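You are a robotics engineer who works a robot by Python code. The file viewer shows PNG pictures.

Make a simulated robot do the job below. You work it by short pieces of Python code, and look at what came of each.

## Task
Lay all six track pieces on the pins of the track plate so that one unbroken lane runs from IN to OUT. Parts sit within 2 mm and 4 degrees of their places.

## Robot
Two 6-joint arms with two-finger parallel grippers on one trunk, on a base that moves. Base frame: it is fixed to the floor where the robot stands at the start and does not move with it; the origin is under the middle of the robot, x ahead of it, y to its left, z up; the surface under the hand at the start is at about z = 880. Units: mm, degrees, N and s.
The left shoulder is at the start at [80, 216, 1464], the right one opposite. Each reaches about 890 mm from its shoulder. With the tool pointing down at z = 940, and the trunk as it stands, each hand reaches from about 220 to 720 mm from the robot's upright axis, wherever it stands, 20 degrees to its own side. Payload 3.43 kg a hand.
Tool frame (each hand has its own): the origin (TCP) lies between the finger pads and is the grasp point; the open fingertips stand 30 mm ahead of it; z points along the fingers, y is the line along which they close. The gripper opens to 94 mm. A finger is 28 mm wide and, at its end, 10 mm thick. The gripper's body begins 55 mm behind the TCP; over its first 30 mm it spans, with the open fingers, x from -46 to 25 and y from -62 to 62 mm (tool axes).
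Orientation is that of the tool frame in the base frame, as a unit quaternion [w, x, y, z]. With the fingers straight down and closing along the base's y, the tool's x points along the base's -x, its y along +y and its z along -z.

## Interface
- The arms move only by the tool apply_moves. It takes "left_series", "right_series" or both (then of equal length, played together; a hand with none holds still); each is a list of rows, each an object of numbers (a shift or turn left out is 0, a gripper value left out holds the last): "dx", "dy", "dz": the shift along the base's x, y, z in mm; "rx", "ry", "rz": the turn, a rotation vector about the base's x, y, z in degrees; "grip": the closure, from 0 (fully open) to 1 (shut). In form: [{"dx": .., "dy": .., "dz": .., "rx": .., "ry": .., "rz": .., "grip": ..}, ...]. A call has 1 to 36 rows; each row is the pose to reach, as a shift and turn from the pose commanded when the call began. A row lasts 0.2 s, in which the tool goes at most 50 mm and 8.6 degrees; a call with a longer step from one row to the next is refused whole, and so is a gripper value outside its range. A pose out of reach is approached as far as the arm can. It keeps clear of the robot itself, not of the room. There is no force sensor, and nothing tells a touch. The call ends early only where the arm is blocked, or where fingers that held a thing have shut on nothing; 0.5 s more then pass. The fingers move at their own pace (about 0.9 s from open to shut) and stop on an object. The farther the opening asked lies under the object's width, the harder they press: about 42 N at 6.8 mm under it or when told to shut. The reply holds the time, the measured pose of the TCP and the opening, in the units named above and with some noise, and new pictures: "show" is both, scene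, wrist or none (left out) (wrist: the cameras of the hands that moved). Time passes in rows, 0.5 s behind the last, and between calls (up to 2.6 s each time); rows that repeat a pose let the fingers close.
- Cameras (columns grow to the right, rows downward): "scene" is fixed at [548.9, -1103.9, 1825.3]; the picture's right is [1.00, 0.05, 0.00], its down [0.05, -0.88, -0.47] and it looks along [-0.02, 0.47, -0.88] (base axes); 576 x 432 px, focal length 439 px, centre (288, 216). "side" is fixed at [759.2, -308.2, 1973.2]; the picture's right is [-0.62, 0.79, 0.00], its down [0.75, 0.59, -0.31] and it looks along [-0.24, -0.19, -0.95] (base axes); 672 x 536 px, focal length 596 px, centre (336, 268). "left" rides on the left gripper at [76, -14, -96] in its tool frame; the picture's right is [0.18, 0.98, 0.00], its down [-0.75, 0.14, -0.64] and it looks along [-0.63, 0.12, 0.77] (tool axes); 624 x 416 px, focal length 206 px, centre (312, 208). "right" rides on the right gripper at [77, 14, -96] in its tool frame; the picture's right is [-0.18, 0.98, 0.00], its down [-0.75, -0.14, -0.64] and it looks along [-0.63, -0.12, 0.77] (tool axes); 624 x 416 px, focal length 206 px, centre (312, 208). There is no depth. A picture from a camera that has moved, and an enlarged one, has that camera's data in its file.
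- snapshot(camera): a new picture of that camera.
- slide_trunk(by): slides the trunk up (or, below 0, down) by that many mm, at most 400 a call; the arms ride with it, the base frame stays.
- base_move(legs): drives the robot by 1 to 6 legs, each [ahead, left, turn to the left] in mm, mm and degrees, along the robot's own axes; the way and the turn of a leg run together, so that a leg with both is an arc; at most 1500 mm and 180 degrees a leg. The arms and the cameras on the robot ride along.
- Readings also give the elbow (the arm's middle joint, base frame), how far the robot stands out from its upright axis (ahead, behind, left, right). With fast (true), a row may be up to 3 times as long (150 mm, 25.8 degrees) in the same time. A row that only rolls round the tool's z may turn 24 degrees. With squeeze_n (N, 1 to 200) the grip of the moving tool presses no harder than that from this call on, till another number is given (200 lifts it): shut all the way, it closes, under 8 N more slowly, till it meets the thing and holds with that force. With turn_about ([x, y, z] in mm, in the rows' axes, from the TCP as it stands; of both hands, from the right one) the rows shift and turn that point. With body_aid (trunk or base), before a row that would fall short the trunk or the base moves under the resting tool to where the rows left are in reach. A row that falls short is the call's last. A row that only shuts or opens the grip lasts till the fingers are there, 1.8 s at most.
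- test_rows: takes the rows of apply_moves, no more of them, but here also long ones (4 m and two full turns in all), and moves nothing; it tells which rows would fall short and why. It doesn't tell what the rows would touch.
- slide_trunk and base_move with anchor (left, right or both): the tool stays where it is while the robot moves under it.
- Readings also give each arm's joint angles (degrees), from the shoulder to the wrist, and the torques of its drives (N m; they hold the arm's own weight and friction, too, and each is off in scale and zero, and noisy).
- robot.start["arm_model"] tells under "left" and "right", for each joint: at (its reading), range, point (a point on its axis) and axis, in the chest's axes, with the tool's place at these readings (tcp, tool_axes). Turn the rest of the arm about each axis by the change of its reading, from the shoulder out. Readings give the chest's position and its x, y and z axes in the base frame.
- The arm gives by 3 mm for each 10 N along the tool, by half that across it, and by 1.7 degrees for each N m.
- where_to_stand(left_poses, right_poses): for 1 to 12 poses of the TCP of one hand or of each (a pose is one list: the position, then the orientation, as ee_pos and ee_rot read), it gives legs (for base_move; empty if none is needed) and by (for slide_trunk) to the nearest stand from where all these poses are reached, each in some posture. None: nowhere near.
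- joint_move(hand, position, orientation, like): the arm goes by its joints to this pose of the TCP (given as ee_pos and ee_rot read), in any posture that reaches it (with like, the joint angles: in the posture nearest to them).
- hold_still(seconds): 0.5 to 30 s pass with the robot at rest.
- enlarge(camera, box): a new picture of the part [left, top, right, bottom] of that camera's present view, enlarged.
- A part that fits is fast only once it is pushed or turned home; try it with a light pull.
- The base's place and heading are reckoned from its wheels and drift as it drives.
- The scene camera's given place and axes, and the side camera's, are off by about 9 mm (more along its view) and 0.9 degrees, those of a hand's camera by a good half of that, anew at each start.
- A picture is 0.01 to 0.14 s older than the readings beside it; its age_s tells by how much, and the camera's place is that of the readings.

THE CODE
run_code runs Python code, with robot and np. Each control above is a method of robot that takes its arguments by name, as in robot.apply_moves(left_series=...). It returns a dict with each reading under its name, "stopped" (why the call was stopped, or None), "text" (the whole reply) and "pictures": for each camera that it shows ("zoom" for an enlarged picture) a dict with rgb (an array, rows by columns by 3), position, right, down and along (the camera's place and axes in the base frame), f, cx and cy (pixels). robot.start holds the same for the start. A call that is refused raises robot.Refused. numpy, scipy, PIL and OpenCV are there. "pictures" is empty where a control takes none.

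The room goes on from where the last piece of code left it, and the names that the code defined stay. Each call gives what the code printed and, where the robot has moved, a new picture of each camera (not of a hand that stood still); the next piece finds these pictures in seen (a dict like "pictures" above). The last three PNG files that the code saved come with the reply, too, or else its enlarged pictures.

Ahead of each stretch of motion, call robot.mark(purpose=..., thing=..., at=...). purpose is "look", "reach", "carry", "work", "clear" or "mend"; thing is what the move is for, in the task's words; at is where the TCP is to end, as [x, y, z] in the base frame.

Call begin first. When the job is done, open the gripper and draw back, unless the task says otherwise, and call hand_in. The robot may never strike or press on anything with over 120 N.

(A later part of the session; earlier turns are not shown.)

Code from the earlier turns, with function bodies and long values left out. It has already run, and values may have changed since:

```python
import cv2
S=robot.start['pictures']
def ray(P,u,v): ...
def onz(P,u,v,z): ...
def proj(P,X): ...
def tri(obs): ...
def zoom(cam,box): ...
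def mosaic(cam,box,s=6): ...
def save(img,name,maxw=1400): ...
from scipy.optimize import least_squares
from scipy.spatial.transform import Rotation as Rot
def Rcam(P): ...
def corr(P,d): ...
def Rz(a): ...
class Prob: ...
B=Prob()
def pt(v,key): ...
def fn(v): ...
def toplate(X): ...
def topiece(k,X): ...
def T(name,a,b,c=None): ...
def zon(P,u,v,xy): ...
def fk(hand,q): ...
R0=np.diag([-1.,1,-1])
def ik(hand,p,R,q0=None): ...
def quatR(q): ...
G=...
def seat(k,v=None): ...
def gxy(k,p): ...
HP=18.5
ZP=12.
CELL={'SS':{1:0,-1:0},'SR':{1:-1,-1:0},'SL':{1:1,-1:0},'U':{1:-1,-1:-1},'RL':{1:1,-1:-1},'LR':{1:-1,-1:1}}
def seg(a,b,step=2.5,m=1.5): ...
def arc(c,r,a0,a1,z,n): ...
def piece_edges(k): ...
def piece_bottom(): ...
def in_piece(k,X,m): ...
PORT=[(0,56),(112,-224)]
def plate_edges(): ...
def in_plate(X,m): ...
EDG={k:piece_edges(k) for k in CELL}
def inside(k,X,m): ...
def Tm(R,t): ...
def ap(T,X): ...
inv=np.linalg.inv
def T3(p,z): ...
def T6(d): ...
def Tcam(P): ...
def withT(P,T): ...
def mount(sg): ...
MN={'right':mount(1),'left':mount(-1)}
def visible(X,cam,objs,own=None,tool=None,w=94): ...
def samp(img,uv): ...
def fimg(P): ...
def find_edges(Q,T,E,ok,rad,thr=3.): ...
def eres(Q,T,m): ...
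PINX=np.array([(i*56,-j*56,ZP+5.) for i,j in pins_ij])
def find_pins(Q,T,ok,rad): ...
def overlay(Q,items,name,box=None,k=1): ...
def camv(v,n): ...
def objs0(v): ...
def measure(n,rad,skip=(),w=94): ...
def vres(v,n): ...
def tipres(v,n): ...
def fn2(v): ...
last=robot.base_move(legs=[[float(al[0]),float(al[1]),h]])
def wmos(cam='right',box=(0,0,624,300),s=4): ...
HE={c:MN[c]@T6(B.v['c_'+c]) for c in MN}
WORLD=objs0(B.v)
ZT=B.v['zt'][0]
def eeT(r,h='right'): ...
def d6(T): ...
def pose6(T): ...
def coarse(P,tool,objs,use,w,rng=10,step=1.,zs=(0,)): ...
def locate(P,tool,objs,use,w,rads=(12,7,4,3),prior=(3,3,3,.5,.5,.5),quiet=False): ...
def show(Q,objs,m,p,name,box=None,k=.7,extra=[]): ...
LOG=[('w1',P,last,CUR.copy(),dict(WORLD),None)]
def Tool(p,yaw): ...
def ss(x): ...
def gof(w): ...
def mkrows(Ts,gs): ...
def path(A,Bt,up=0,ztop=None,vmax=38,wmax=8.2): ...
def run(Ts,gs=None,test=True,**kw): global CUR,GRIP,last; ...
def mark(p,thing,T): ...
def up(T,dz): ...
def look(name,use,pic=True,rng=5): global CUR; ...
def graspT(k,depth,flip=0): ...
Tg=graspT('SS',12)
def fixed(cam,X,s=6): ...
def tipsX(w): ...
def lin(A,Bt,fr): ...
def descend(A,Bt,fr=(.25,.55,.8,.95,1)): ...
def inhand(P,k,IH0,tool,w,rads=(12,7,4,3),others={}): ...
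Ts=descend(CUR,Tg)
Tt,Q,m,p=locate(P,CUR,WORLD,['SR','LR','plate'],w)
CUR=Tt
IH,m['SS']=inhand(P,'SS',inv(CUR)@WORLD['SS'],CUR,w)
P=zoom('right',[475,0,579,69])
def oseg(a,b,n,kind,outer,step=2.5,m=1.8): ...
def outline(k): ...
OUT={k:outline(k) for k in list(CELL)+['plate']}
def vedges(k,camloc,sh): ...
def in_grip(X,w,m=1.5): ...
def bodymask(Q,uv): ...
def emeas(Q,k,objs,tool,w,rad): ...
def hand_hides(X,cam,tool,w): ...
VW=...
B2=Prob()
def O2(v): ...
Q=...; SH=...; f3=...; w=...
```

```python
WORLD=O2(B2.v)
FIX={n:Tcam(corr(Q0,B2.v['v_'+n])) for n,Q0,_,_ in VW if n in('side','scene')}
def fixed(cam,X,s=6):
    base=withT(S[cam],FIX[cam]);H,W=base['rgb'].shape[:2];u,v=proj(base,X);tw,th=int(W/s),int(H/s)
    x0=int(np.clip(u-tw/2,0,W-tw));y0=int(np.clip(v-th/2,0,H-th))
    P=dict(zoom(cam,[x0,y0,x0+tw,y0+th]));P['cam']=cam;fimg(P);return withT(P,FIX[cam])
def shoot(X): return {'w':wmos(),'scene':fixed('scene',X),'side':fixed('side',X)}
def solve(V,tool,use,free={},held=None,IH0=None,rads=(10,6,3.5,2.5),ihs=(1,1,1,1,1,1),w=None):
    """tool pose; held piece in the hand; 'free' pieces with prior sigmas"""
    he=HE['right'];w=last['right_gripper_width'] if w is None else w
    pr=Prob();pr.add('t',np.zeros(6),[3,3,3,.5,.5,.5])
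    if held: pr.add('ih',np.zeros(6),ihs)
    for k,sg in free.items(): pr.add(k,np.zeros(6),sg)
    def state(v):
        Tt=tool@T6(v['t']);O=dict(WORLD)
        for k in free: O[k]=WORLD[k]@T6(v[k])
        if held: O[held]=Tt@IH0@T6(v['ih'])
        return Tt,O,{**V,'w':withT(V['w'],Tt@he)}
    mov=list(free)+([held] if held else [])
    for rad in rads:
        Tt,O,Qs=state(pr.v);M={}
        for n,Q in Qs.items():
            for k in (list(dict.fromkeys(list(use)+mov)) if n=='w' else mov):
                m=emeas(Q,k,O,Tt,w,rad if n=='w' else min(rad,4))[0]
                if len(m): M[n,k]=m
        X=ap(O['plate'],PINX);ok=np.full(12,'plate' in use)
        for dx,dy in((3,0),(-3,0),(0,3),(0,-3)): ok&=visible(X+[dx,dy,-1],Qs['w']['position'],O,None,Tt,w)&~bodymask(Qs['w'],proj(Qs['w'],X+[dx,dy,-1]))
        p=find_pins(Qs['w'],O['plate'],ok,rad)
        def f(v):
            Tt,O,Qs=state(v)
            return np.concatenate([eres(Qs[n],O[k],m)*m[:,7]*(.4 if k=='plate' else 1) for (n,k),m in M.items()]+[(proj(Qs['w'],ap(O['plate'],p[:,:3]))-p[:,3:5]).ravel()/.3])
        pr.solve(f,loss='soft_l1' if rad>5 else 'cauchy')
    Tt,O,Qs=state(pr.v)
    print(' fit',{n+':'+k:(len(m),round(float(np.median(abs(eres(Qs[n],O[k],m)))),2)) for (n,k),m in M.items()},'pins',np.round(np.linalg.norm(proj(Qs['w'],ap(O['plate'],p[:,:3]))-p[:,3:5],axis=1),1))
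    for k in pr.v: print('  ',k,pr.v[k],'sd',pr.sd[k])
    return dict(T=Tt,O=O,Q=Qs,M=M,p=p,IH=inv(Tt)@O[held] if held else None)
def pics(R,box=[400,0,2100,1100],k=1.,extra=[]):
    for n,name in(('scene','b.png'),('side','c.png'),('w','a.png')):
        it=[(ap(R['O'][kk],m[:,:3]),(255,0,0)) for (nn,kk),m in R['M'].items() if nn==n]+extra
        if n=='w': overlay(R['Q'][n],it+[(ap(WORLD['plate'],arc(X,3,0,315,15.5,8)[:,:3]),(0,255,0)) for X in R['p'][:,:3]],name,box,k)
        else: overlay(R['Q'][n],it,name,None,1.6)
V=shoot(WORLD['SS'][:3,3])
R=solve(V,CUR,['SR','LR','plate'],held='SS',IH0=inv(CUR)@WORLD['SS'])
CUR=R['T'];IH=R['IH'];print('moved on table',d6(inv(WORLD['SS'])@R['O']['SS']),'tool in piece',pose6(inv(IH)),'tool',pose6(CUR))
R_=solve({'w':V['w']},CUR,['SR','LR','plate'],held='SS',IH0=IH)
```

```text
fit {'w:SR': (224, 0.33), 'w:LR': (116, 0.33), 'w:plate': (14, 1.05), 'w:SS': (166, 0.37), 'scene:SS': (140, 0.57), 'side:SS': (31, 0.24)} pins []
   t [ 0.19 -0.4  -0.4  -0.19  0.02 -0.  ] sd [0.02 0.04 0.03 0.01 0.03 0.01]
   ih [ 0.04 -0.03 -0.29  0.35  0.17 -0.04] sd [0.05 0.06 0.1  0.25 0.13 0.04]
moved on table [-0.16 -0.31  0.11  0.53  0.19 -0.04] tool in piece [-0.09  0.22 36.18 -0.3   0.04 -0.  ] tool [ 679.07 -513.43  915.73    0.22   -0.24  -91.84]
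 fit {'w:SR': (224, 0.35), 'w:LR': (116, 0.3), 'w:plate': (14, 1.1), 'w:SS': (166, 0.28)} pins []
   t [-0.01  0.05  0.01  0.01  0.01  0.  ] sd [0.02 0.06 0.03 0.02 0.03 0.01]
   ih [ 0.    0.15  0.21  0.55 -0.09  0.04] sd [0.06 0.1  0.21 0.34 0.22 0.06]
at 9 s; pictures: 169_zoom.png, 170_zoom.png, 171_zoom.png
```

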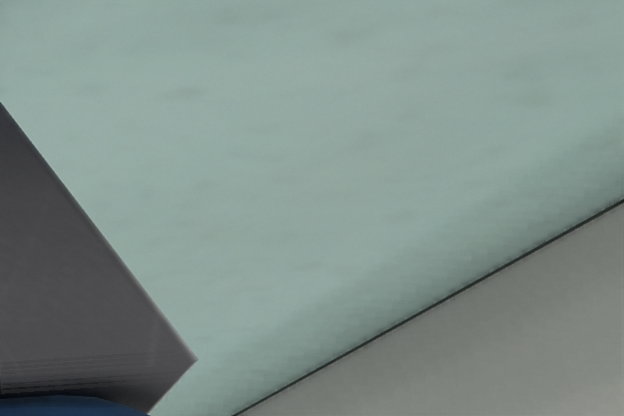

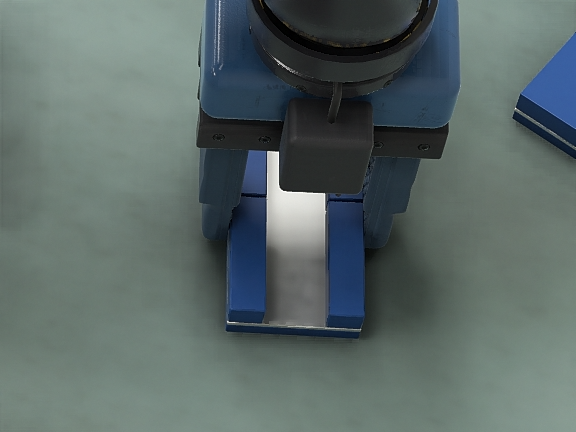

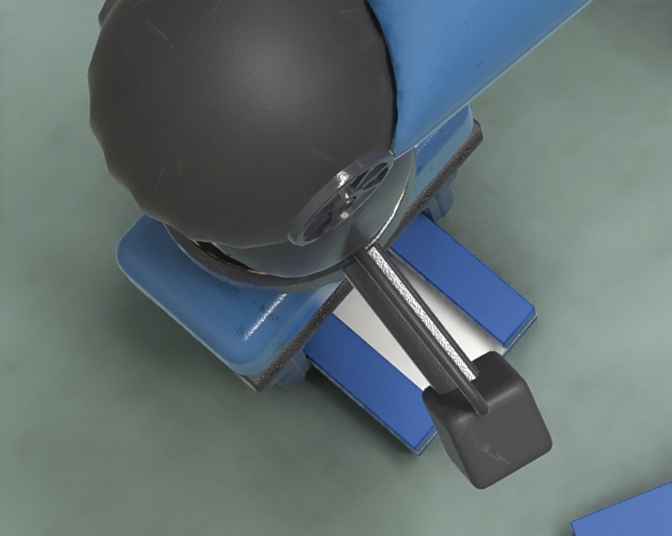

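```python
def flat(T,z):
    c=ap(T,[0,0,HP]);return T3([c[0],c[1],np.degrees(np.arctan2(T[1,0],T[0,0]))],z)
IH=inv(CUR)@flat(R['O']['SS'],ZT)
def seatT(k,off=(0,0,0)): return WORLD['plate']@Tm(Rz(G[k][2]),np.array([G[k][1][0]*56,-G[k][1][1]*56,ZP])+off)
def boxes(skip=None):
    Bx=[(T,np.array([0,0,HP/2]),np.array([55.5,27.5,HP/2]),k) for k,T in WORLD.items() if k not in('plate',skip)];Tp=WORLD['plate']
    Bx+=[(Tp,np.array([cx,cy,ZP+HP/2]),np.array([27.5,27.5,HP/2]),'port') for cx,cy in PORT]
    Bx+=[(Tp,np.array([168,-28,17]),np.array([20,48,5]),'blank'),(Tp,np.array([28,-168,17]),np.array([48,20,5]),'blank'),(Tp,np.array([84,-84,6.5]),np.array([128,183,6.5]),'plate')]
    return Bx+[(Tp,X-[0,0,2.5],np.array([3,3,2.5]),'pin') for X in PINX]
def clearance(Ts,held=None,w=55,skip=None):
    pts=np.array([(x,s*(w/2+y),30) for x in(-14,0,14) for s in(1,-1) for y in(0,11)],float)
    if held: pts=np.vstack([pts,ap(IH,[(u,v,0) for u in np.linspace(-55.5,55.5,38) for v in np.linspace(-27.5,27.5,19)])])
    out=[];prev=CUR
    for T in Ts:
        X=np.vstack([ap(t,pts) for t in lin(prev,T,(.2,.4,.6,.8,1))]);prev=T
        out.append(min((round(float(np.linalg.norm(np.maximum(abs(ap(inv(Tb),X)-c)-hh,0),axis=1).min()),1),n) for Tb,c,hh,n in boxes(held or skip)))
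    return out
def path(A,Bt,ztop=None,s0=.1,s1=.9,zu=.22,zd=.72,vmax=38,wmax=8.2):
    s=np.linspace(0,1,1500);a,b=A[:3,3],Bt[:3,3]
    h=ss((s-s0)/(s1-s0));X=a+np.outer(h,b-a)
    X[:,2]=a[2]+(ztop-a[2])*ss(s/zu)+(b[2]-ztop)*ss((s-zd)/(1-zd))
    rv=Rot.from_matrix(Bt[:3,:3]@A[:3,:3].T).as_rotvec()
    c=np.r_[0,np.cumsum(np.maximum(np.linalg.norm(np.diff(X,axis=0)*[1,1,1.6],axis=1)/vmax,np.diff(h)*np.degrees(np.linalg.norm(rv))/wmax))]
    n=2
    while True:
        i=np.arange(n);w=np.minimum(1,np.minimum((i+.7)/2.5,(n-i-.5)/4))
        if w.sum()>=c[-1]: break
        n+=1
    si=np.interp(np.cumsum(w)/w.sum()*c[-1],c+1e-9*s,s);si[-1]=1
    hs=np.interp(si,s,h)
    return [Tm(Rot.from_rotvec(rv*hh).as_matrix()@A[:3,:3],[np.interp(x,s,X[:,j]) for j in range(3)]) for x,hh in zip(si,hs)],hs
Th=seatT('SS',(0,-6,10))@inv(IH)
Ts,hs=path(CUR,Th,ztop=968)
cl=clearance(Ts,'SS');print(cl)
tr=robot.test_rows(right_series=mkrows(Ts,[None]*len(Ts)))['text'];print(tr)
def hover_look(k,use,ihs=(.5,.3,.5,.5,1,.5),free={}):
    global CUR,IH,R,V
    V=shoot((CUR@IH)[:3,3]);w=last['right_gripper_width'];aim=CUR.copy()
    O={**WORLD,k:CUR@IH};t1=CUR.copy();t1[:3,3]+=coarse(V['w'],t1,O,use,w,4,.5,(-2,-1,0,1,2))
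    R=solve(V,t1,use,free=free,held=k,IH0=IH,ihs=ihs);CUR=R['T'];IH=R['IH']
    print(' tool minus aim',pose6(CUR)-pose6(aim),'minus reading',pose6(CUR)-pose6(Tcam(V['w'])@inv(MN['right'])))
    T=inv(WORLD['plate'])@R['O'][k];Sx=inv(WORLD['plate'])@seatT(k)
    print(' piece off its seat (plate axes)',T[:3,3]-Sx[:3,3],np.degrees(Rot.from_matrix(T[:3,:3]@Sx[:3,:3].T).as_rotvec()),'tool in piece',pose6(inv(IH)))
    LOG.append((k,V,last,CUR.copy(),dict(WORLD),IH.copy()));pics(R,[0,0,2496,1150],.8)
if min(cl)[0]>=4 and tr.startswith('every'):
    mark('carry','straight track piece',seatT('SS')@inv(IH))
    run(Ts)
    hover_look('SS',['plate'])
```

```text
[(49.2, 'U'), (49.2, 'U'), (50.4, 'U'), (61.6, 'U'), (53.7, 'plate'), (40.2, 'plate'), (34.2, 'SR'), (34.9, 'SR'), (34.5, 'port'), (22.9, 'port'), (21.8, 'port'), (21.6, 'port'), (14.0, 'port'), (6.8, 'port'), (6.8, 'port'), (5.0, 'pin')]
right hand would fall short: row 10, 11, 12, 13, 14, 15, 16 (row 10: the arm would meet the robot's body; short by 29.0 mm and 2.0 degrees; another posture of the arm reaches the last pose; with body_aid the robot looks for a place from which the rows are in reach)
at 9 s; pictures: scene, side
```

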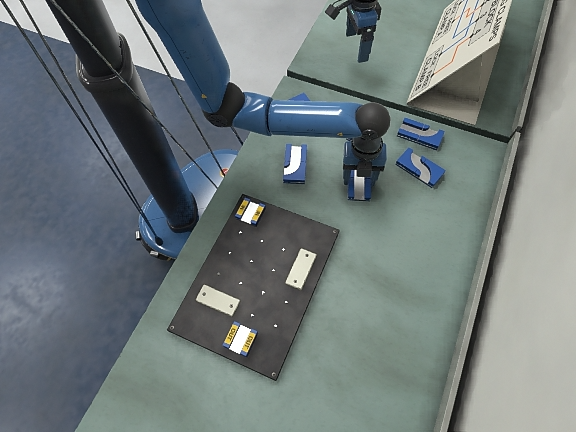

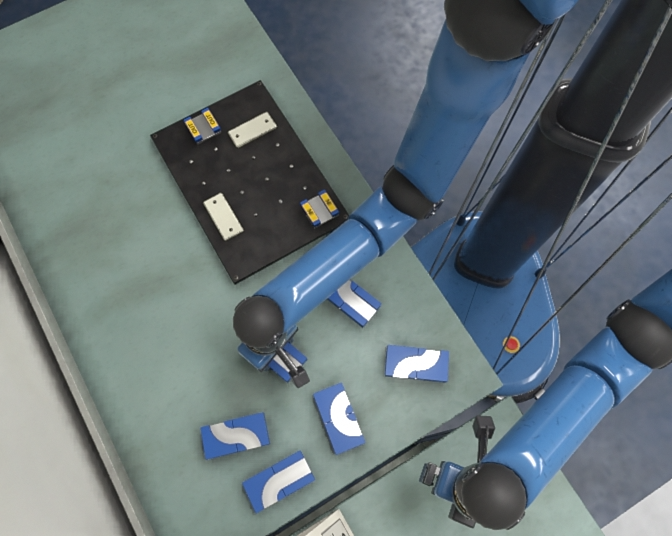

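```python
def shoulder(): 
    A=np.array(last['chest axes']).T;return np.array(last['chest position'])+A@[79.7,-215.5,0]
sh=shoulder();print(sh)
def tst(Ts): return robot.test_rows(right_series=mkrows(Ts,[None]*len(Ts)))['text']
for z in(968,925):
  for q1 in(-20,0,20,40,55,70,80,90,100):
    a=16-q1;d=(Rz(a)@[1,0,0])
    rs=np.arange(400,139,-10)
    Tq=[Tool([*(sh+d*r)[:2],z],a-30) for r in rs]
    t=tst(Tq)
    import re
    m_=re.search(r'row (\d+)',t)
    print(z,q1,'ok' if t.startswith('every') else (rs[int(m_.group(1))-1],t[t.find('(row'):][:60]))
```

```text
[ 296.86 -453.31 1465.56]
968 -20 (np.int64(400), '(row 1: the arm would meet the other arm; short by 3.0 mm an')
968 0 ok
968 20 (np.int64(190), "(row 22: the arm would meet the robot's body; short by 6.0 m")
968 40 (np.int64(250), "(row 16: the arm would meet the robot's body; short by 7.0 m")
968 55 (np.int64(260), "(row 15: the arm would meet the robot's body; short by 6.0 m")
968 70 (np.int64(260), "(row 15: the arm would meet the robot's body; short by 7.0 m")
968 80 (np.int64(250), "(row 16: the arm would meet the robot's body; short by 8.0 m")
968 90 (np.int64(250), "(row 16: the arm would meet the robot's body; short by 7.0 m")
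968 100 (np.int64(250), "(row 16: the arm would meet the robot's body; short by 12.0 ")
925 -20 (np.int64(400), '(row 1: the arm would meet the other arm; short by 6.0 mm an')
925 0 ok
925 20 (np.int64(190), "(row 22: the arm would meet the robot's body; short by 11.0 ")
925 40 (np.int64(250), "(row 16: the arm would meet the robot's body; short by 13.0 ")
925 55 (np.int64(260), "(row 15: the arm would meet the robot's body; short by 13.0 ")
925 70 (np.int64(260), "(row 15: the arm would meet the robot's body; short by 12.0 ")
925 80 (np.int64(260), "(row 15: the arm would meet the robot's body; short by 6.0 m")
925 90 (np.int64(250), "(row 16: the arm would meet the robot's body; short by 13.0 ")
925 100 (np.int64(260), "(row 15: the arm would meet the robot's body; short by 10.0 ")
at 9 s; pictures: scene, side
```

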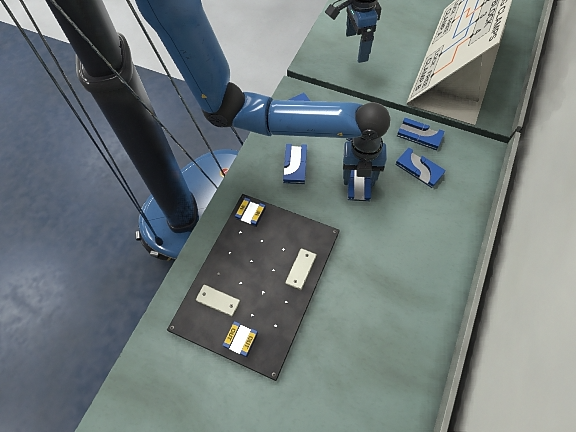

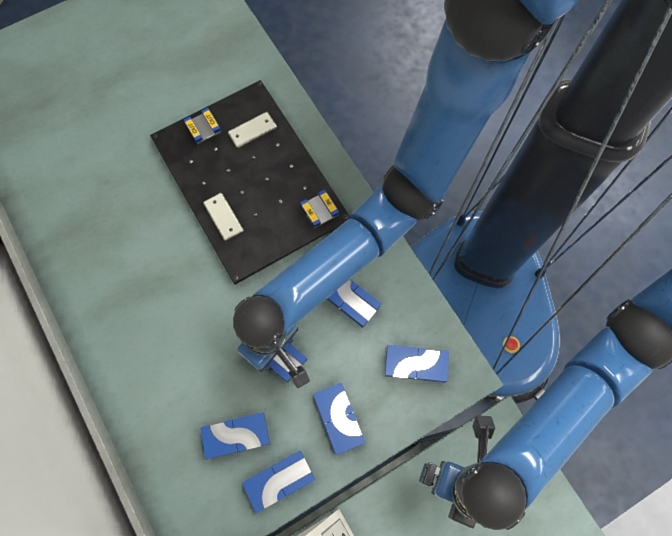

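```python
def polar(A,Bt,hs,sh):
    a=A[:2,3]-sh[:2];b=Bt[:2,3]-sh[:2];ra,rb=np.linalg.norm(a),np.linalg.norm(b);aa,ab=np.arctan2(a[1],a[0]),np.arctan2(b[1],b[0])
    return ra+(rb-ra)*hs,aa+(ab-aa)*hs
def reach_test(T):
    # out at r>=330, round, then in along the radius and down
    r,a=polar(CUR,T,np.linspace(0,1,9)[1:],sh);Tq=lin(CUR,T,np.linspace(0,1,9)[1:])
    rm=np.maximum(r,np.where(np.degrees(a)<0,300,0))
    for t,rr,aa in zip(Tq,rm,a): t[:3,3]=[sh[0]+rr*np.cos(aa),sh[1]+rr*np.sin(aa),970]
    t=tst(Tq+[up(T,970-T[2,3]),T]);return 'ok' if t.startswith('every') else t[t.find('(row'):][:62]
PO={}
for k in G:
    fl=180 if k=='U' else 0;g=Tm(Rz(fl)@R0,[*G[k][0],HP-8+30])
    if k!='SS': PO[k+' pick']=WORLD[k]@g
    PO[k+' place']=seatT(k)@g
for d in[(0,0),(-10,10),(-16,14),(-20,20)]:
    out={}
    for n,T in PO.items():
        T=T.copy();T[:2,3]-=d;out[n]=reach_test(T)
    print(d,{n:v for n,v in out.items() if v!='ok'})
print({n:(round(float(np.linalg.norm(T[:2,3]-sh[:2]))),round(float(pose6(T)[5]))) for n,T in PO.items()})
```

```text
(0, 0) {'SS place': "(row 10: the arm would meet the robot's body; short by 12.0 mm"}
(-10, 10) {}
(-16, 14) {}
(-20, 20) {}
{'SS place': (261, -111), 'U pick': (431, 60), 'U place': (360, -21), 'SR pick': (199, -91), 'SR place': (325, 69), 'RL pick': (288, -58), 'RL place': (471, -21), 'LR pick': (545, -38), 'LR place': (399, -21), 'SL pick': (533, -23), 'SL place': (369, 69)}
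at 9 s; pictures: scene, side
```

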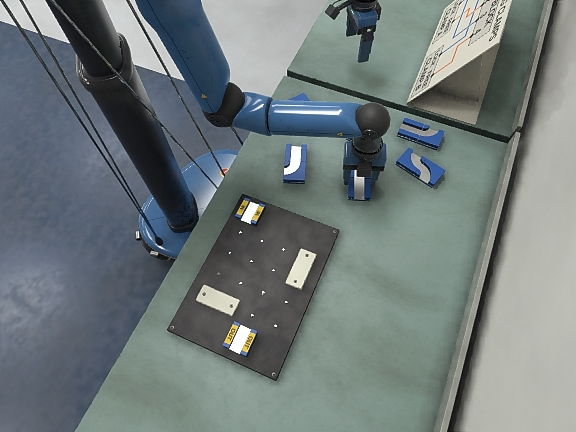

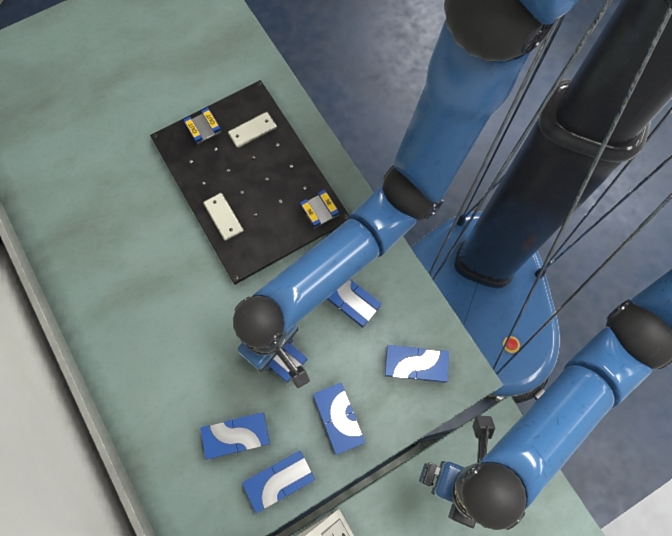

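```python
def arcify(Ts,hs,A,Bt,rp=1.):
    s_=shoulder();r,_=polar(A,Bt,1-(1-hs)**rp if rp>0 else hs**-rp,s_);_,a=polar(A,Bt,hs,s_)
    for t,rr,aa in zip(Ts,r,a): t[:2,3]=s_[:2]+rr*np.array([np.cos(aa),np.sin(aa)])
    return Ts
dB=np.array([-15,20,0.])
Th=seatT('SS',(0,-6,10))@inv(IH);Ta=Th.copy();Ta[:3,3]-=dB;Ta[2,3]=958
Ts,hs=path(CUR,Ta,ztop=966,s1=1.);Ts=arcify(Ts,hs,CUR,Ta)
cl=clearance(Ts,'SS');tr=tst(Ts);print(cl,tr)
if min(cl)[0]>=8 and tr.startswith('every'):
    mark('carry','straight track piece',seatT('SS')@inv(IH))
    run(Ts);e0=pose6(eeT(last))
    al=Rz(-16)@dB
    last=robot.base_move(legs=[[float(al[0]),float(al[1]),0.]]);e1=pose6(eeT(last));print(last['stopped'],e1-e0,last['robot x, y, heading'])
    CUR[:2,3]+=(e1-e0)[:2]
    hover_look('SS',['plate']);sh=shoulder();print(sh)
```

```text
[(49.2, 'U'), (49.2, 'U'), (51.0, 'U'), (62.2, 'plate'), (38.6, 'plate'), (37.3, 'plate'), (32.5, 'blank'), (28.3, 'blank'), (28.3, 'blank'), (28.3, 'blank'), (27.5, 'port'), (18.1, 'port'), (18.3, 'port'), (20.7, 'port'), (22.8, 'port')] every row is in reach
15 rows; stopped None t 12.1 aim [ 395.86 -725.21  958.      0.13   -0.3  -110.96] ee [ 394.4  -727.6   956.6     0.39   -0.57 -111.19] w 54.6 
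 q [87.0, -9.3, 0.0, 117.1, 0.8, -107.8, 40.5] tq [-0.99, 5.52, 0.48, 7.96, -0.22, 0.08, 0.04] trunk [-796.0, 44.0]
None [-14.5   21.5    2.2   -0.22  -0.29   0.16] [145.6, -250.2, 16.0]
 fit {'w:SS': (164, 0.53), 'scene:SS': (130, 0.17), 'side:SS': (54, 0.3)} pins [0.  0.5 0.3 0.1 0.2]
   t [-0.31  0.04  0.37 -0.02  0.07 -0.2 ] sd [0.08 0.09 0.24 0.1  0.05 0.02]
   ih [-0.01  0.2   0.46  0.67 -0.03  0.01] sd [0.06 0.07 0.16 0.23 0.2  0.05]
 tool minus aim [-0.07 -3.3   1.63  0.05 -0.05  0.2 ] minus reading [ 1.92 -1.72 -0.2   0.06  0.39  0.35]
 piece off its seat (plate axes) [ 1.27 -7.48 32.36] [ 0.04 -0.69  0.21] tool in piece [-0.01  0.27 35.84 -0.44  0.26 -0.02]
[ 279.51 -430.06 1465.11]
at 14 s; pictures: scene, right, left, side, b.png, c.png, a.png
```

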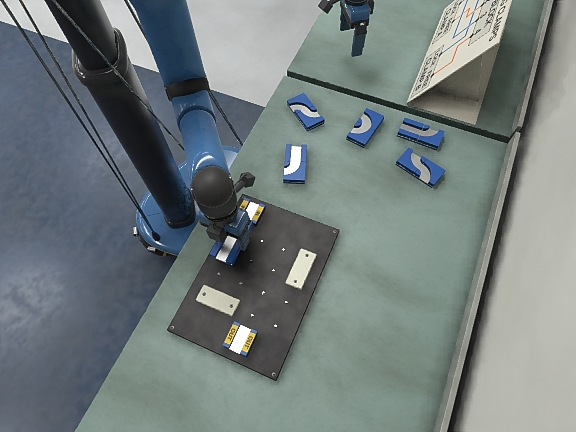

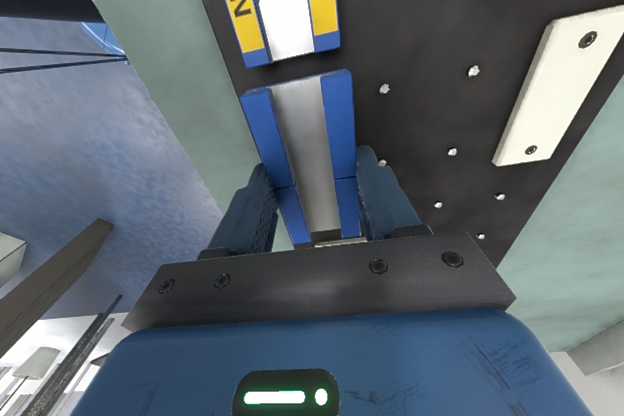

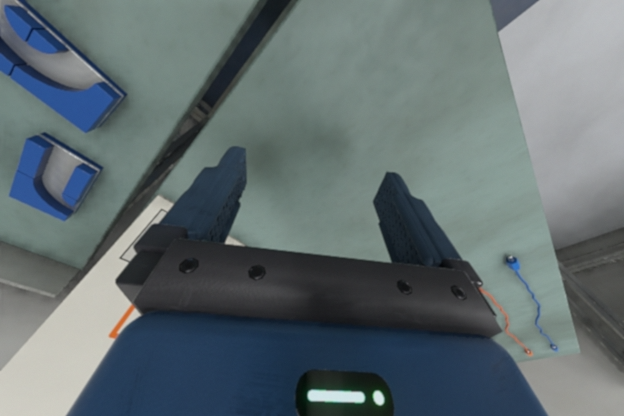

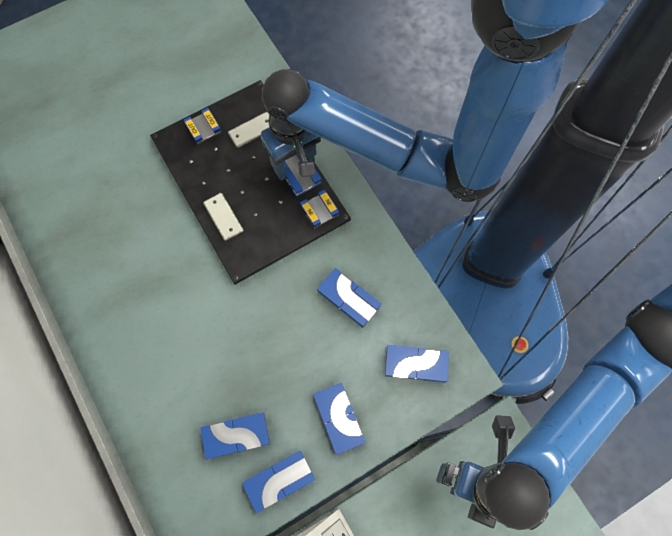

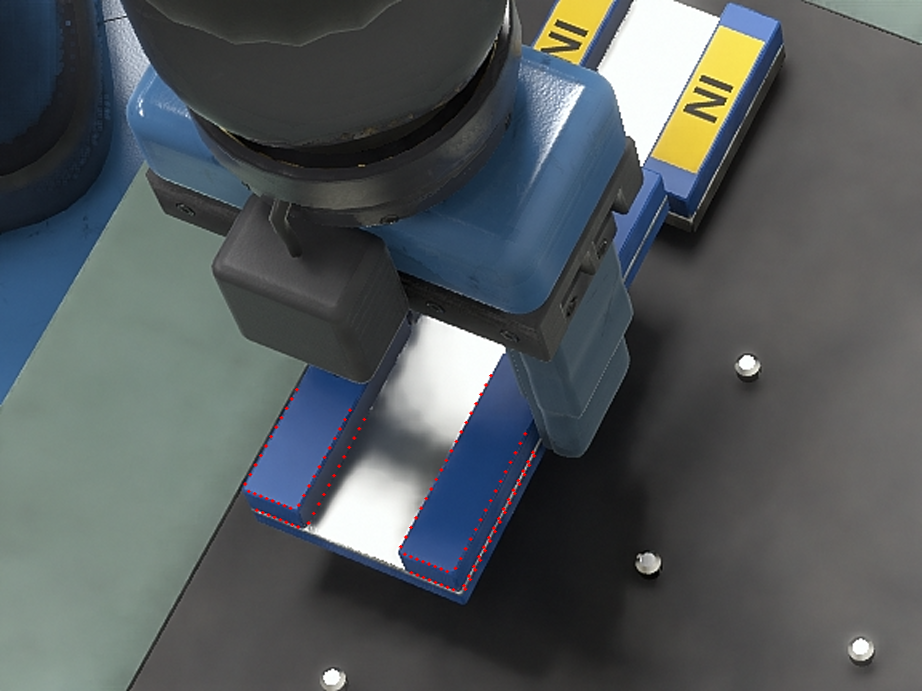

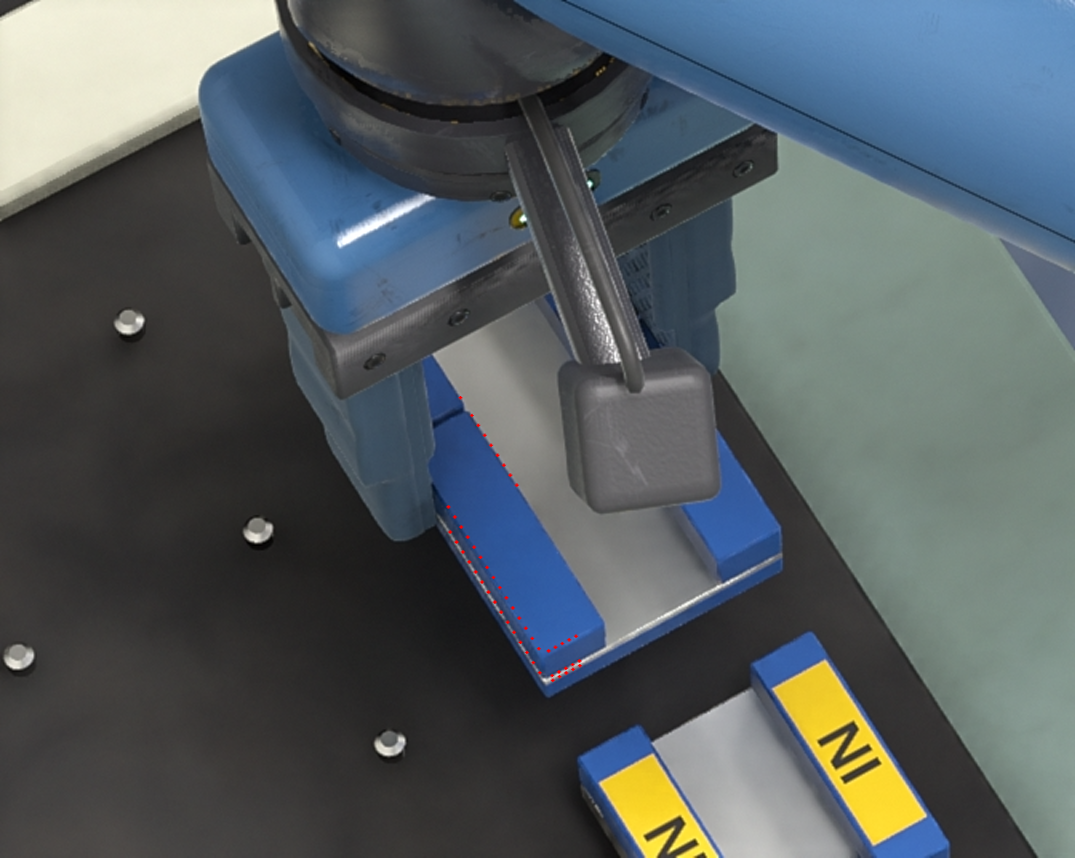

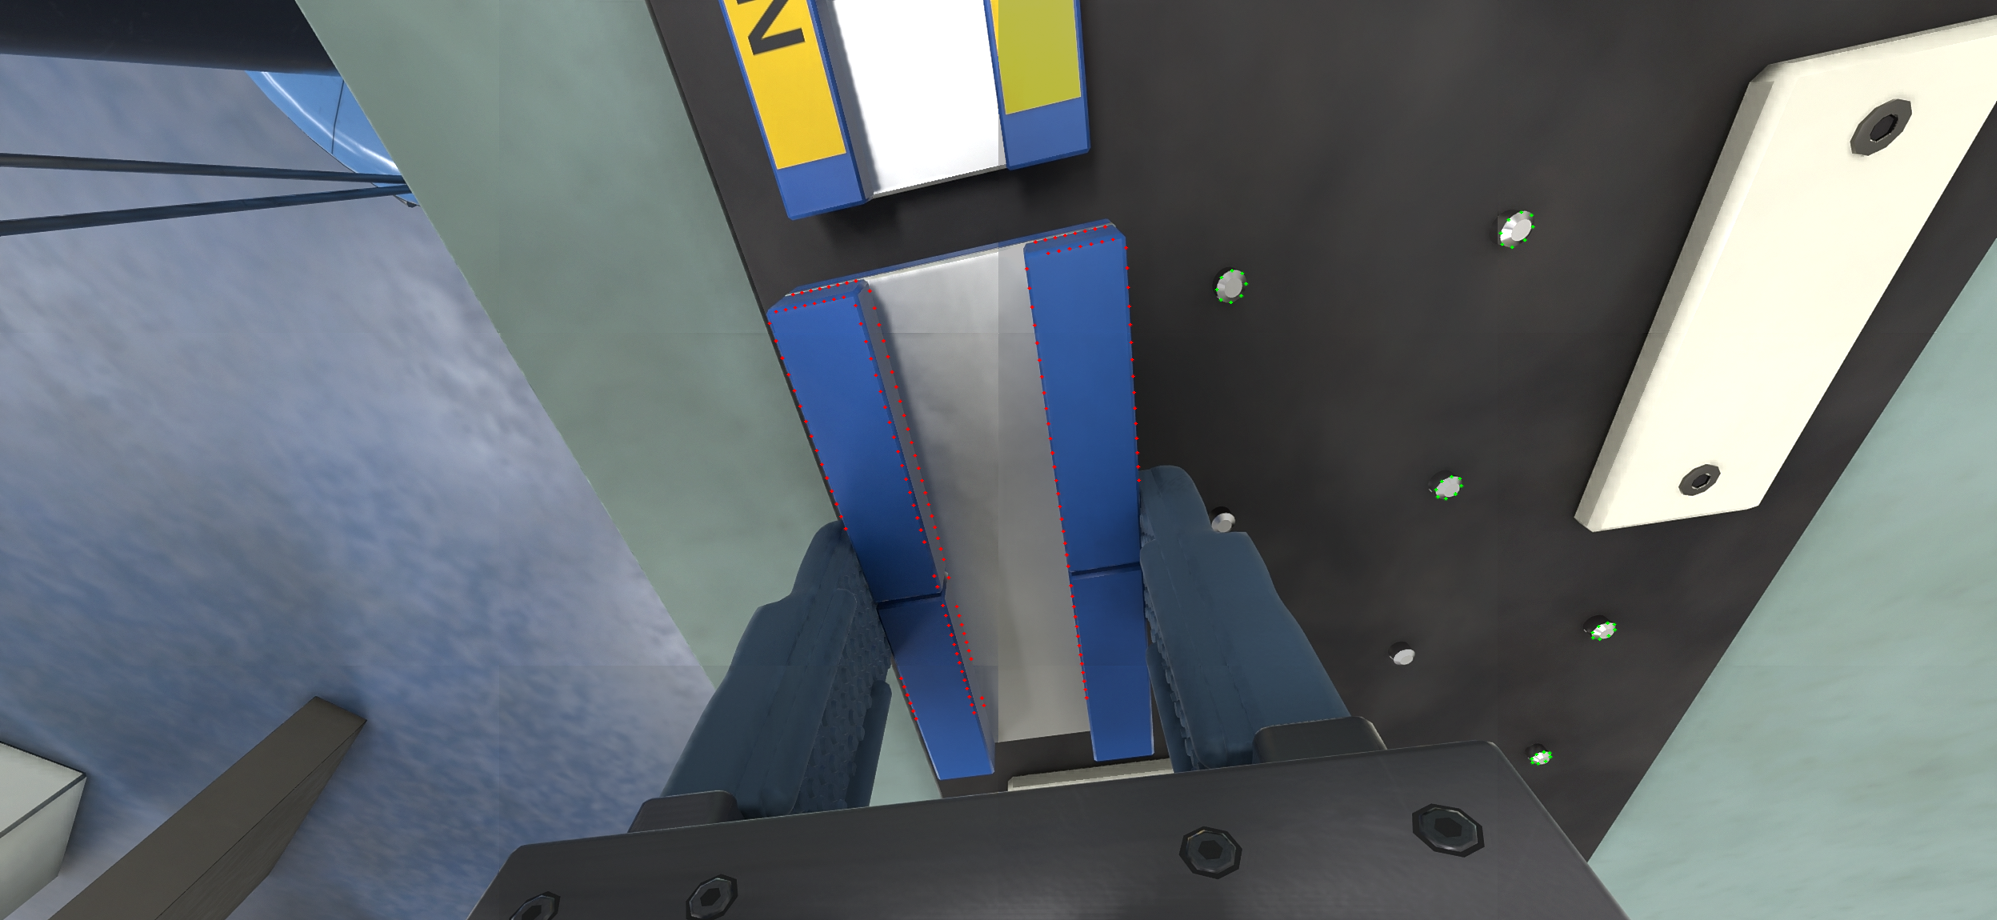

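```python
_ve=vedges
def vedges(k,camloc,sh):
    if k!='plate': return _ve(k,camloc,sh)
    E,wt=_ve(k,camloc-[0,0,ZP],sh);E[:,2]+=ZP;return E,wt
for rad in(3,):
    MM={}
    for n,Q0,w,skip in VW:
        Q=corr(Q0,B2.v['v_'+n]);O=O2(B2.v);tool=Tcam(Q)@inv(HE[Q['cam']]) if Q['cam'] in MN else None
        MM[n]=({k:emeas(Q,k,O,tool,w,rad) for k in O if k not in skip},find_pins(Q,O['plate'],visible(ap(O['plate'],PINX),Q['position'],O,None,tool,w)&(n in('side','scene','r0')),rad))
    B2.solve(f3,loss='cauchy',max_nfev=25);SH=B2.v['sh']
print(SH,{k:B2.v['p_'+k] for k in CELL})
WORLD=O2(B2.v);FIX={n:Tcam(corr(Q0,B2.v['v_'+n])) for n,Q0,_,_ in VW if n in('side','scene')}
def off(k,T):
    T=inv(WORLD['plate'])@T;Sx=inv(WORLD['plate'])@seatT(k);return np.r_[T[:3,3]-Sx[:3,3],np.degrees(Rot.from_matrix(T[:3,:3]@Sx[:3,:3].T).as_rotvec())]
IH=inv(Tool([0,0.1,36.1],0))
R=solve(V,CUR,['plate'],held='SS',IH0=IH,ihs=(.5,.5,.5,.15,.5,.5),rads=(5,3));CUR=R['T'];IH=R['IH'];print(off('SS',R['O']['SS']))
Ts=[seatT('SS',o)@inv(IH) for o in[(.6,-6,27),(0,-4,20),(0,-2.5,14),(0,-1,10),(0,-.4,8)]]
tr=tst(Ts+[seatT('SS',(0,1,-4))@inv(IH)]);print(clearance(Ts,'SS'),tr)
if tr.startswith('every'):
    run(Ts);hover_look('SS',['plate'],ihs=(.3,.2,.3,.1,.5,.3))
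```

```text
[18.26  0.41  0.24  7.63  7.7   5.54  0.13  0.2 ] {'SS': array([ 679.34, -513.63,  -91.77]), 'SR': array([ 515.32, -468.53,  -91.34]), 'SL': array([ 845.93, -363.68,  -23.45]), 'U': array([ 700.26, -347.57, -120.23]), 'RL': array([ 537.35, -296.29,  -57.73]), 'LR': array([ 835.32, -471.32,  -38.47])}
 fit {'w:plate': (21, 0.66), 'w:SS': (165, 0.57), 'scene:SS': (130, 0.16), 'side:SS': (54, 0.25)} pins [0.3 0.5 0.4 0.2 0.2]
   t [-0.01  0.04 -0.25  0.08  0.01 -0.01] sd [0.07 0.09 0.22 0.09 0.05 0.02]
   ih [-0.01 -0.    0.2   0.25  0.13 -0.09] sd [0.06 0.06 0.15 0.21 0.19 0.05]
[ 1.15 -7.3  32.55  0.44 -0.43  0.12]
[(11.0, 'port'), (5.2, 'port'), (3.5, 'port'), (2.0, 'port'), (1.4, 'port')] every row is in reach
5 rows; stopped None t 14.9 aim [ 383.06 -700.02  935.33   -0.03    0.28 -110.86] ee [ 380.7  -701.8   933.5    -0.06   -0.32 -111.1 ] w 54.6 
 q [85.9, -10.8, 0.0, 114.1, 0.2, -103.3, 41.3] tq [0.02, 4.6, 0.3, 8.36, -0.08, 0.05, -0.07] trunk [-796.0, 44.0]
 fit {'w:plate': (22, 0.64), 'w:SS': (165, 0.49), 'scene:SS': (113, 0.23), 'side:SS': (52, 0.67)} pins [0.4 0.3 0.5 0.  0.2]
   t [-0.19 -0.16  0.45 -0.19  0.29 -0.13] sd [0.06 0.07 0.17 0.08 0.05 0.02]
   ih [-0.13  0.08  0.22  0.03 -0.46  0.12] sd [0.06 0.04 0.13 0.09 0.18 0.05]
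 tool minus aim [ 0.28 -2.62 -1.45  0.2  -0.28  0.13] minus reading [ 0.06 -1.28  2.02  0.06  0.3   0.34]
 piece off its seat (plate axes) [ 1.4  -2.44  6.77] [-0.18 -0.22  0.24] tool in piece [ 0.35  0.19 35.67 -0.28  0.34 -0.02]
at 15 s; pictures: scene, right, side, b.png, c.png, a.png
```

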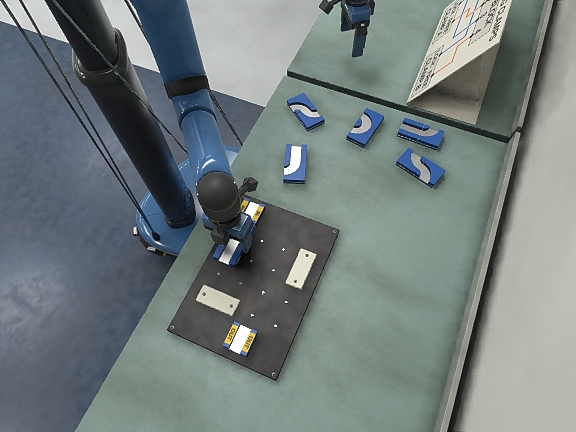

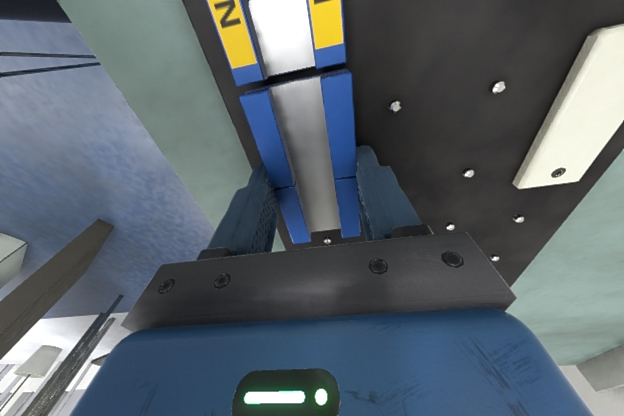

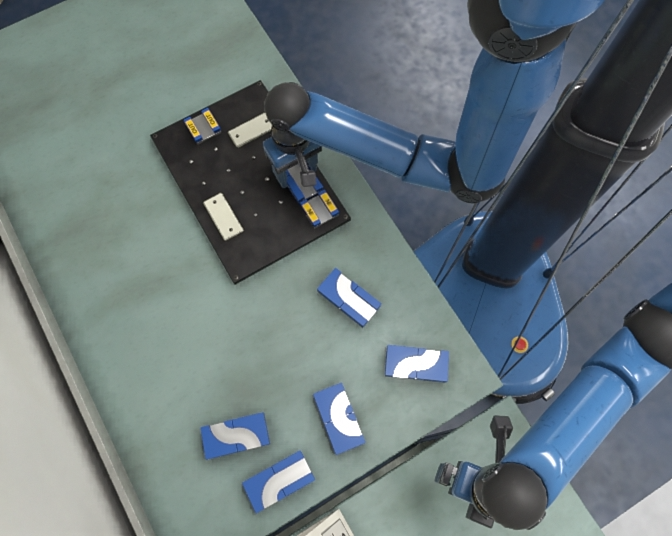

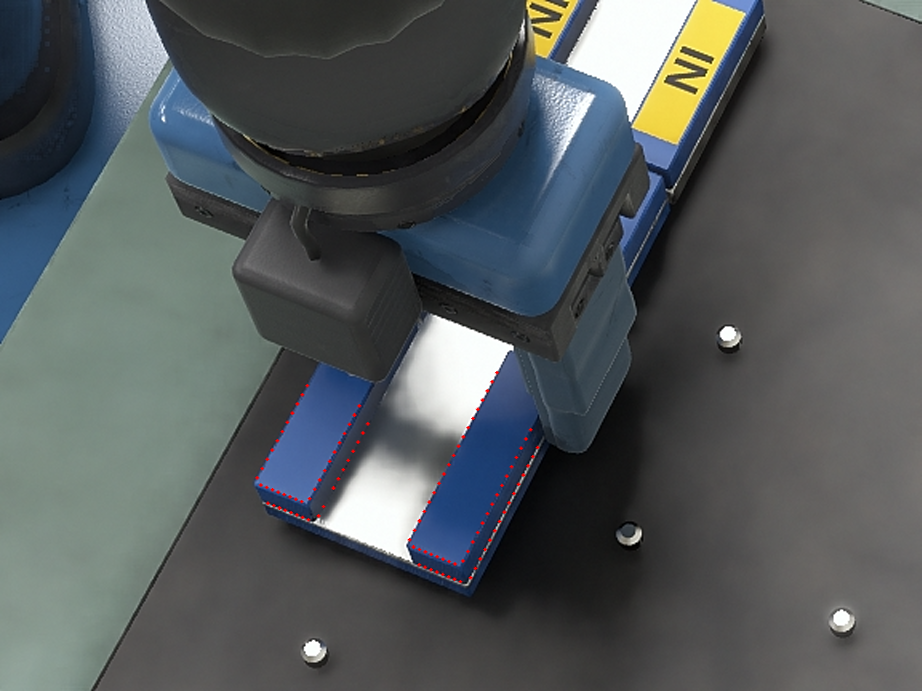

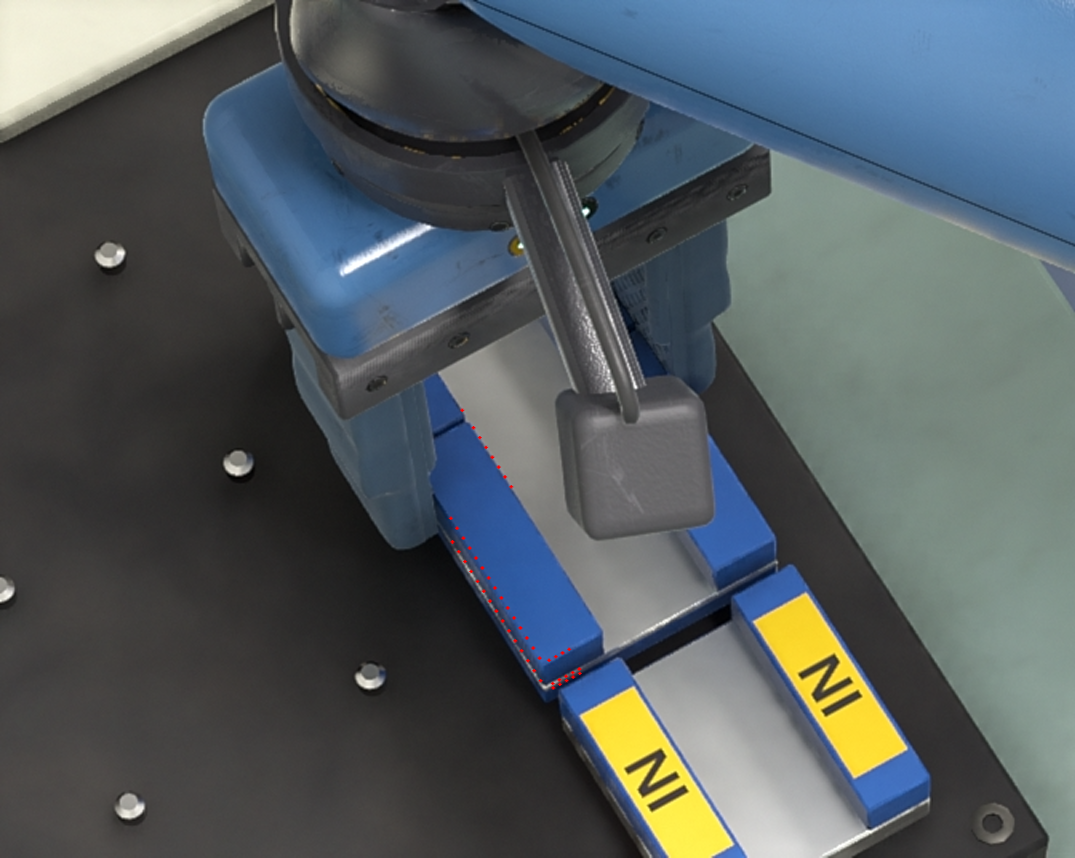

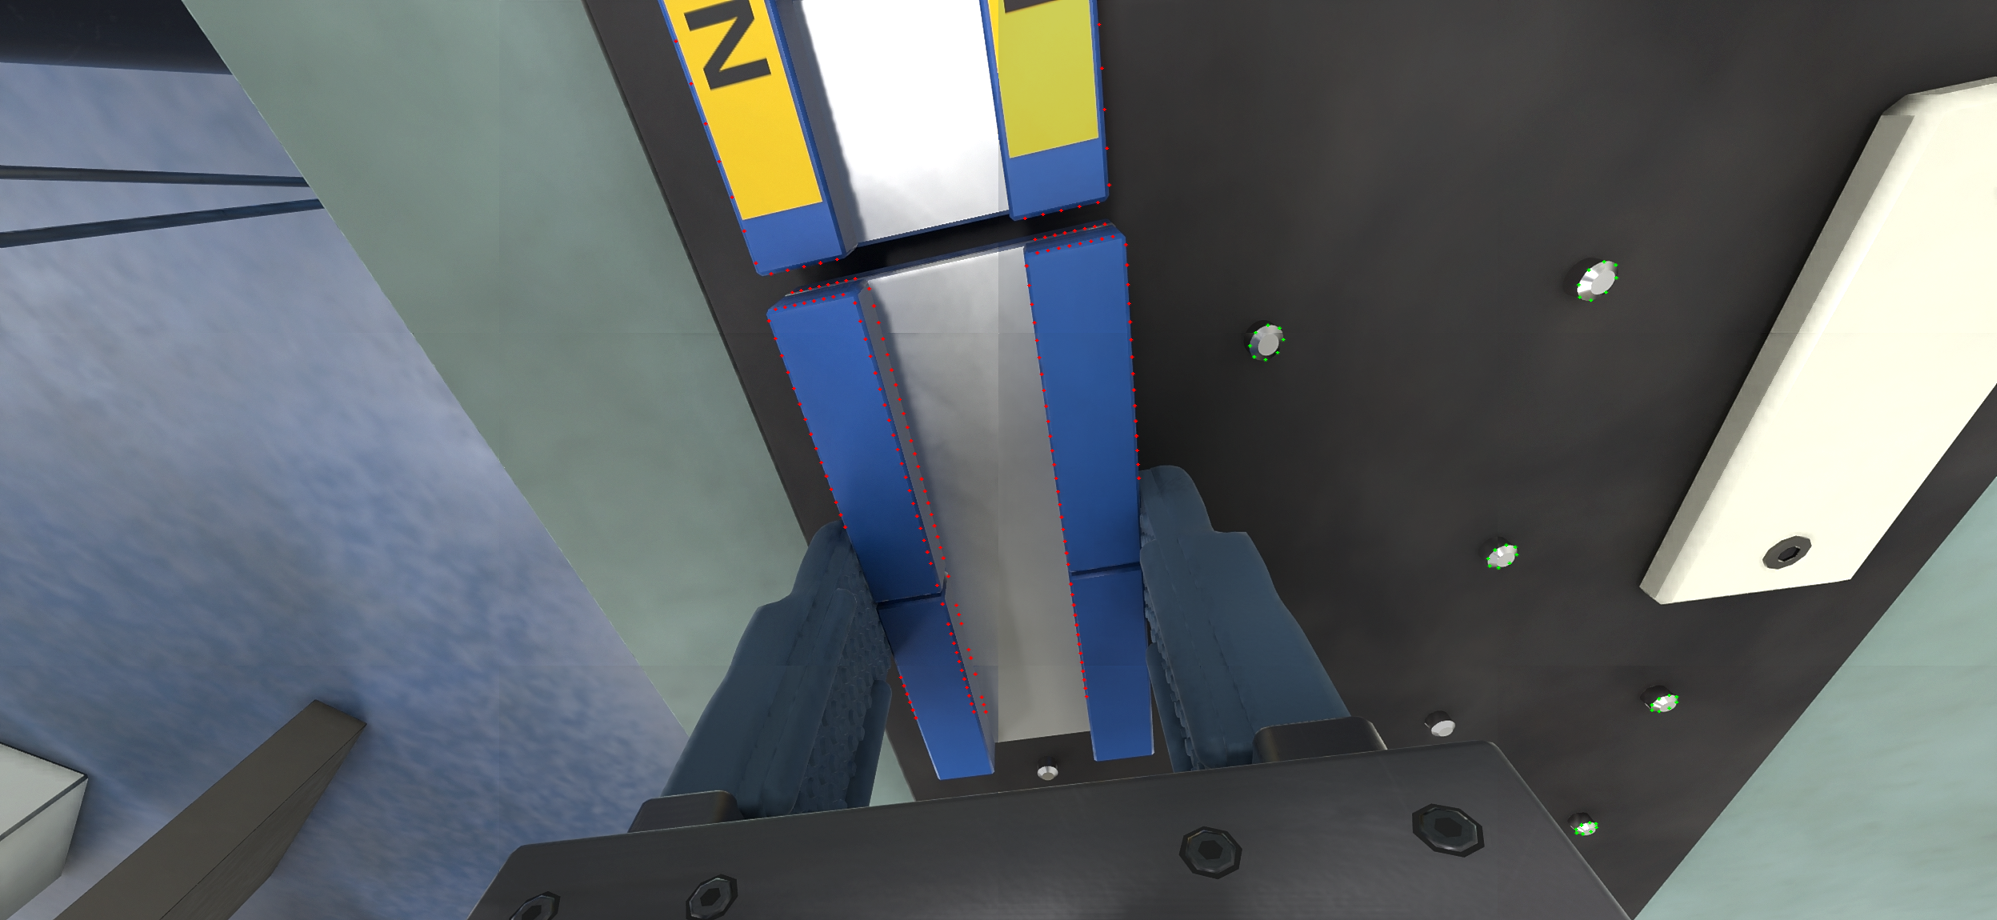

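```python
_pics=pics
def nopics(*a,**k): save(np.zeros((8,8,3),np.uint8),'a.png')
pics=nopics
hover_look('SS',['plate'],ihs=(.3,.2,.3,.1,.5,.3))
s_=robot.snapshot(camera='right');print(s_['text'],s_.keys(),s_['pictures']['right']['age_s'],s_['pictures']['right']['position'],LOG[-2][1]['w']['position'])
```

```text
fit {'w:plate': (19, 0.5), 'w:SS': (164, 0.59), 'scene:SS': (114, 0.23), 'side:SS': (52, 0.59)} pins [0.4 0.4 0.5 0.1 0.2]
   t [ 0.46 -0.19  0.12 -0.04  0.01  0.  ] sd [0.06 0.07 0.17 0.08 0.05 0.02]
   ih [ 0.02  0.01  0.1   0.04 -0.14  0.01] sd [0.06 0.04 0.13 0.1  0.18 0.05]
 tool minus aim [-0.01 -0.   -0.12 -0.01 -0.04 -0.  ] minus reading [ 0.05 -1.28  1.9   0.05  0.26  0.34]
 piece off its seat (plate axes) [ 1.43 -2.46  6.75] [-0.31 -0.3   0.25] tool in piece [ 0.41  0.2  35.57 -0.32  0.47 -0.03]
taken dict_keys(['stopped', 'text', 'taken', 'pictures']) 0.039 [ 423.8 -635.2 1028.4] [ 423.8 -635.2 1028.4]
at 15 s; pictures: a.png
```

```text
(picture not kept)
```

```python
pics=_pics
def fkw(r):
    p,Rr,_=fk('right',r['right_joint angles']);return Tm(Rz(16.3)@Rr,Rz(16.3)@p)
for n,_,r,T,_,_ in LOG:
    print(n,r['time_s'],r['right_joint angles'],'seen-fk',pose6(T)-pose6(fkw(r)),r['chest position'],r['robot x, y, heading'],r['chest axes'][2])
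```

```text
w1 2.7 [37.1, 8.0, 0.0, 105.7, 0.0, -113.7, -37.0] seen-fk [ 161.02 -269.91 1464.44   -0.1    -0.      0.08] [162.2, -269.1, 1465.6] [164.6, -267.1, 16.2] [0.0008, -0.0006, 1.0]
SS_hover 6.2 [24.9, 4.9, 0.0, 98.3, -0.3, -103.2, 83.3] seen-fk [ 161.04 -268.22 1464.5    -0.06    0.16    0.27] [160.7, -268.2, 1465.6] [164.5, -267.0, 16.2] [0.0003, 0.0, 1.0]
SS_grip 8.9 [25.5, 4.5, 0.0, 94.7, 0.4, -98.9, 82.8] seen-fk [ 161.26 -268.89 1464.15   -0.13    0.33    0.1 ] [160.6, -268.3, 1465.6] [164.5, -267.0, 16.2] [0.0002, 0.0, 1.0]
SS 13.6 [86.9, -9.3, 0.0, 117.1, 0.7, -107.8, 40.6] seen-fk [ 145.03 -248.27 1466.14   -0.03    0.3     0.23] [143.2, -245.1, 1464.5] [145.6, -250.2, 16.0] [-0.0016, 0.0022, 1.0]
SS 14.9 [85.9, -10.8, 0.0, 114.1, 0.2, -103.3, 41.3] seen-fk [ 145.85 -250.35 1464.5     0.11    0.2     0.12] [146.2, -248.5, 1463.9] [145.8, -250.5, 16.0] [0.0, 0.0002, 1.0]
SS 14.9 [85.9, -10.8, 0.0, 114.1, 0.2, -103.3, 41.3] seen-fk [ 145.84 -250.35 1464.38    0.1     0.15    0.11] [146.2, -248.5, 1463.9] [145.8, -250.5, 16.0] [0.0, 0.0002, 1.0]
at 15 s; pictures: none, as the robot has not moved
```

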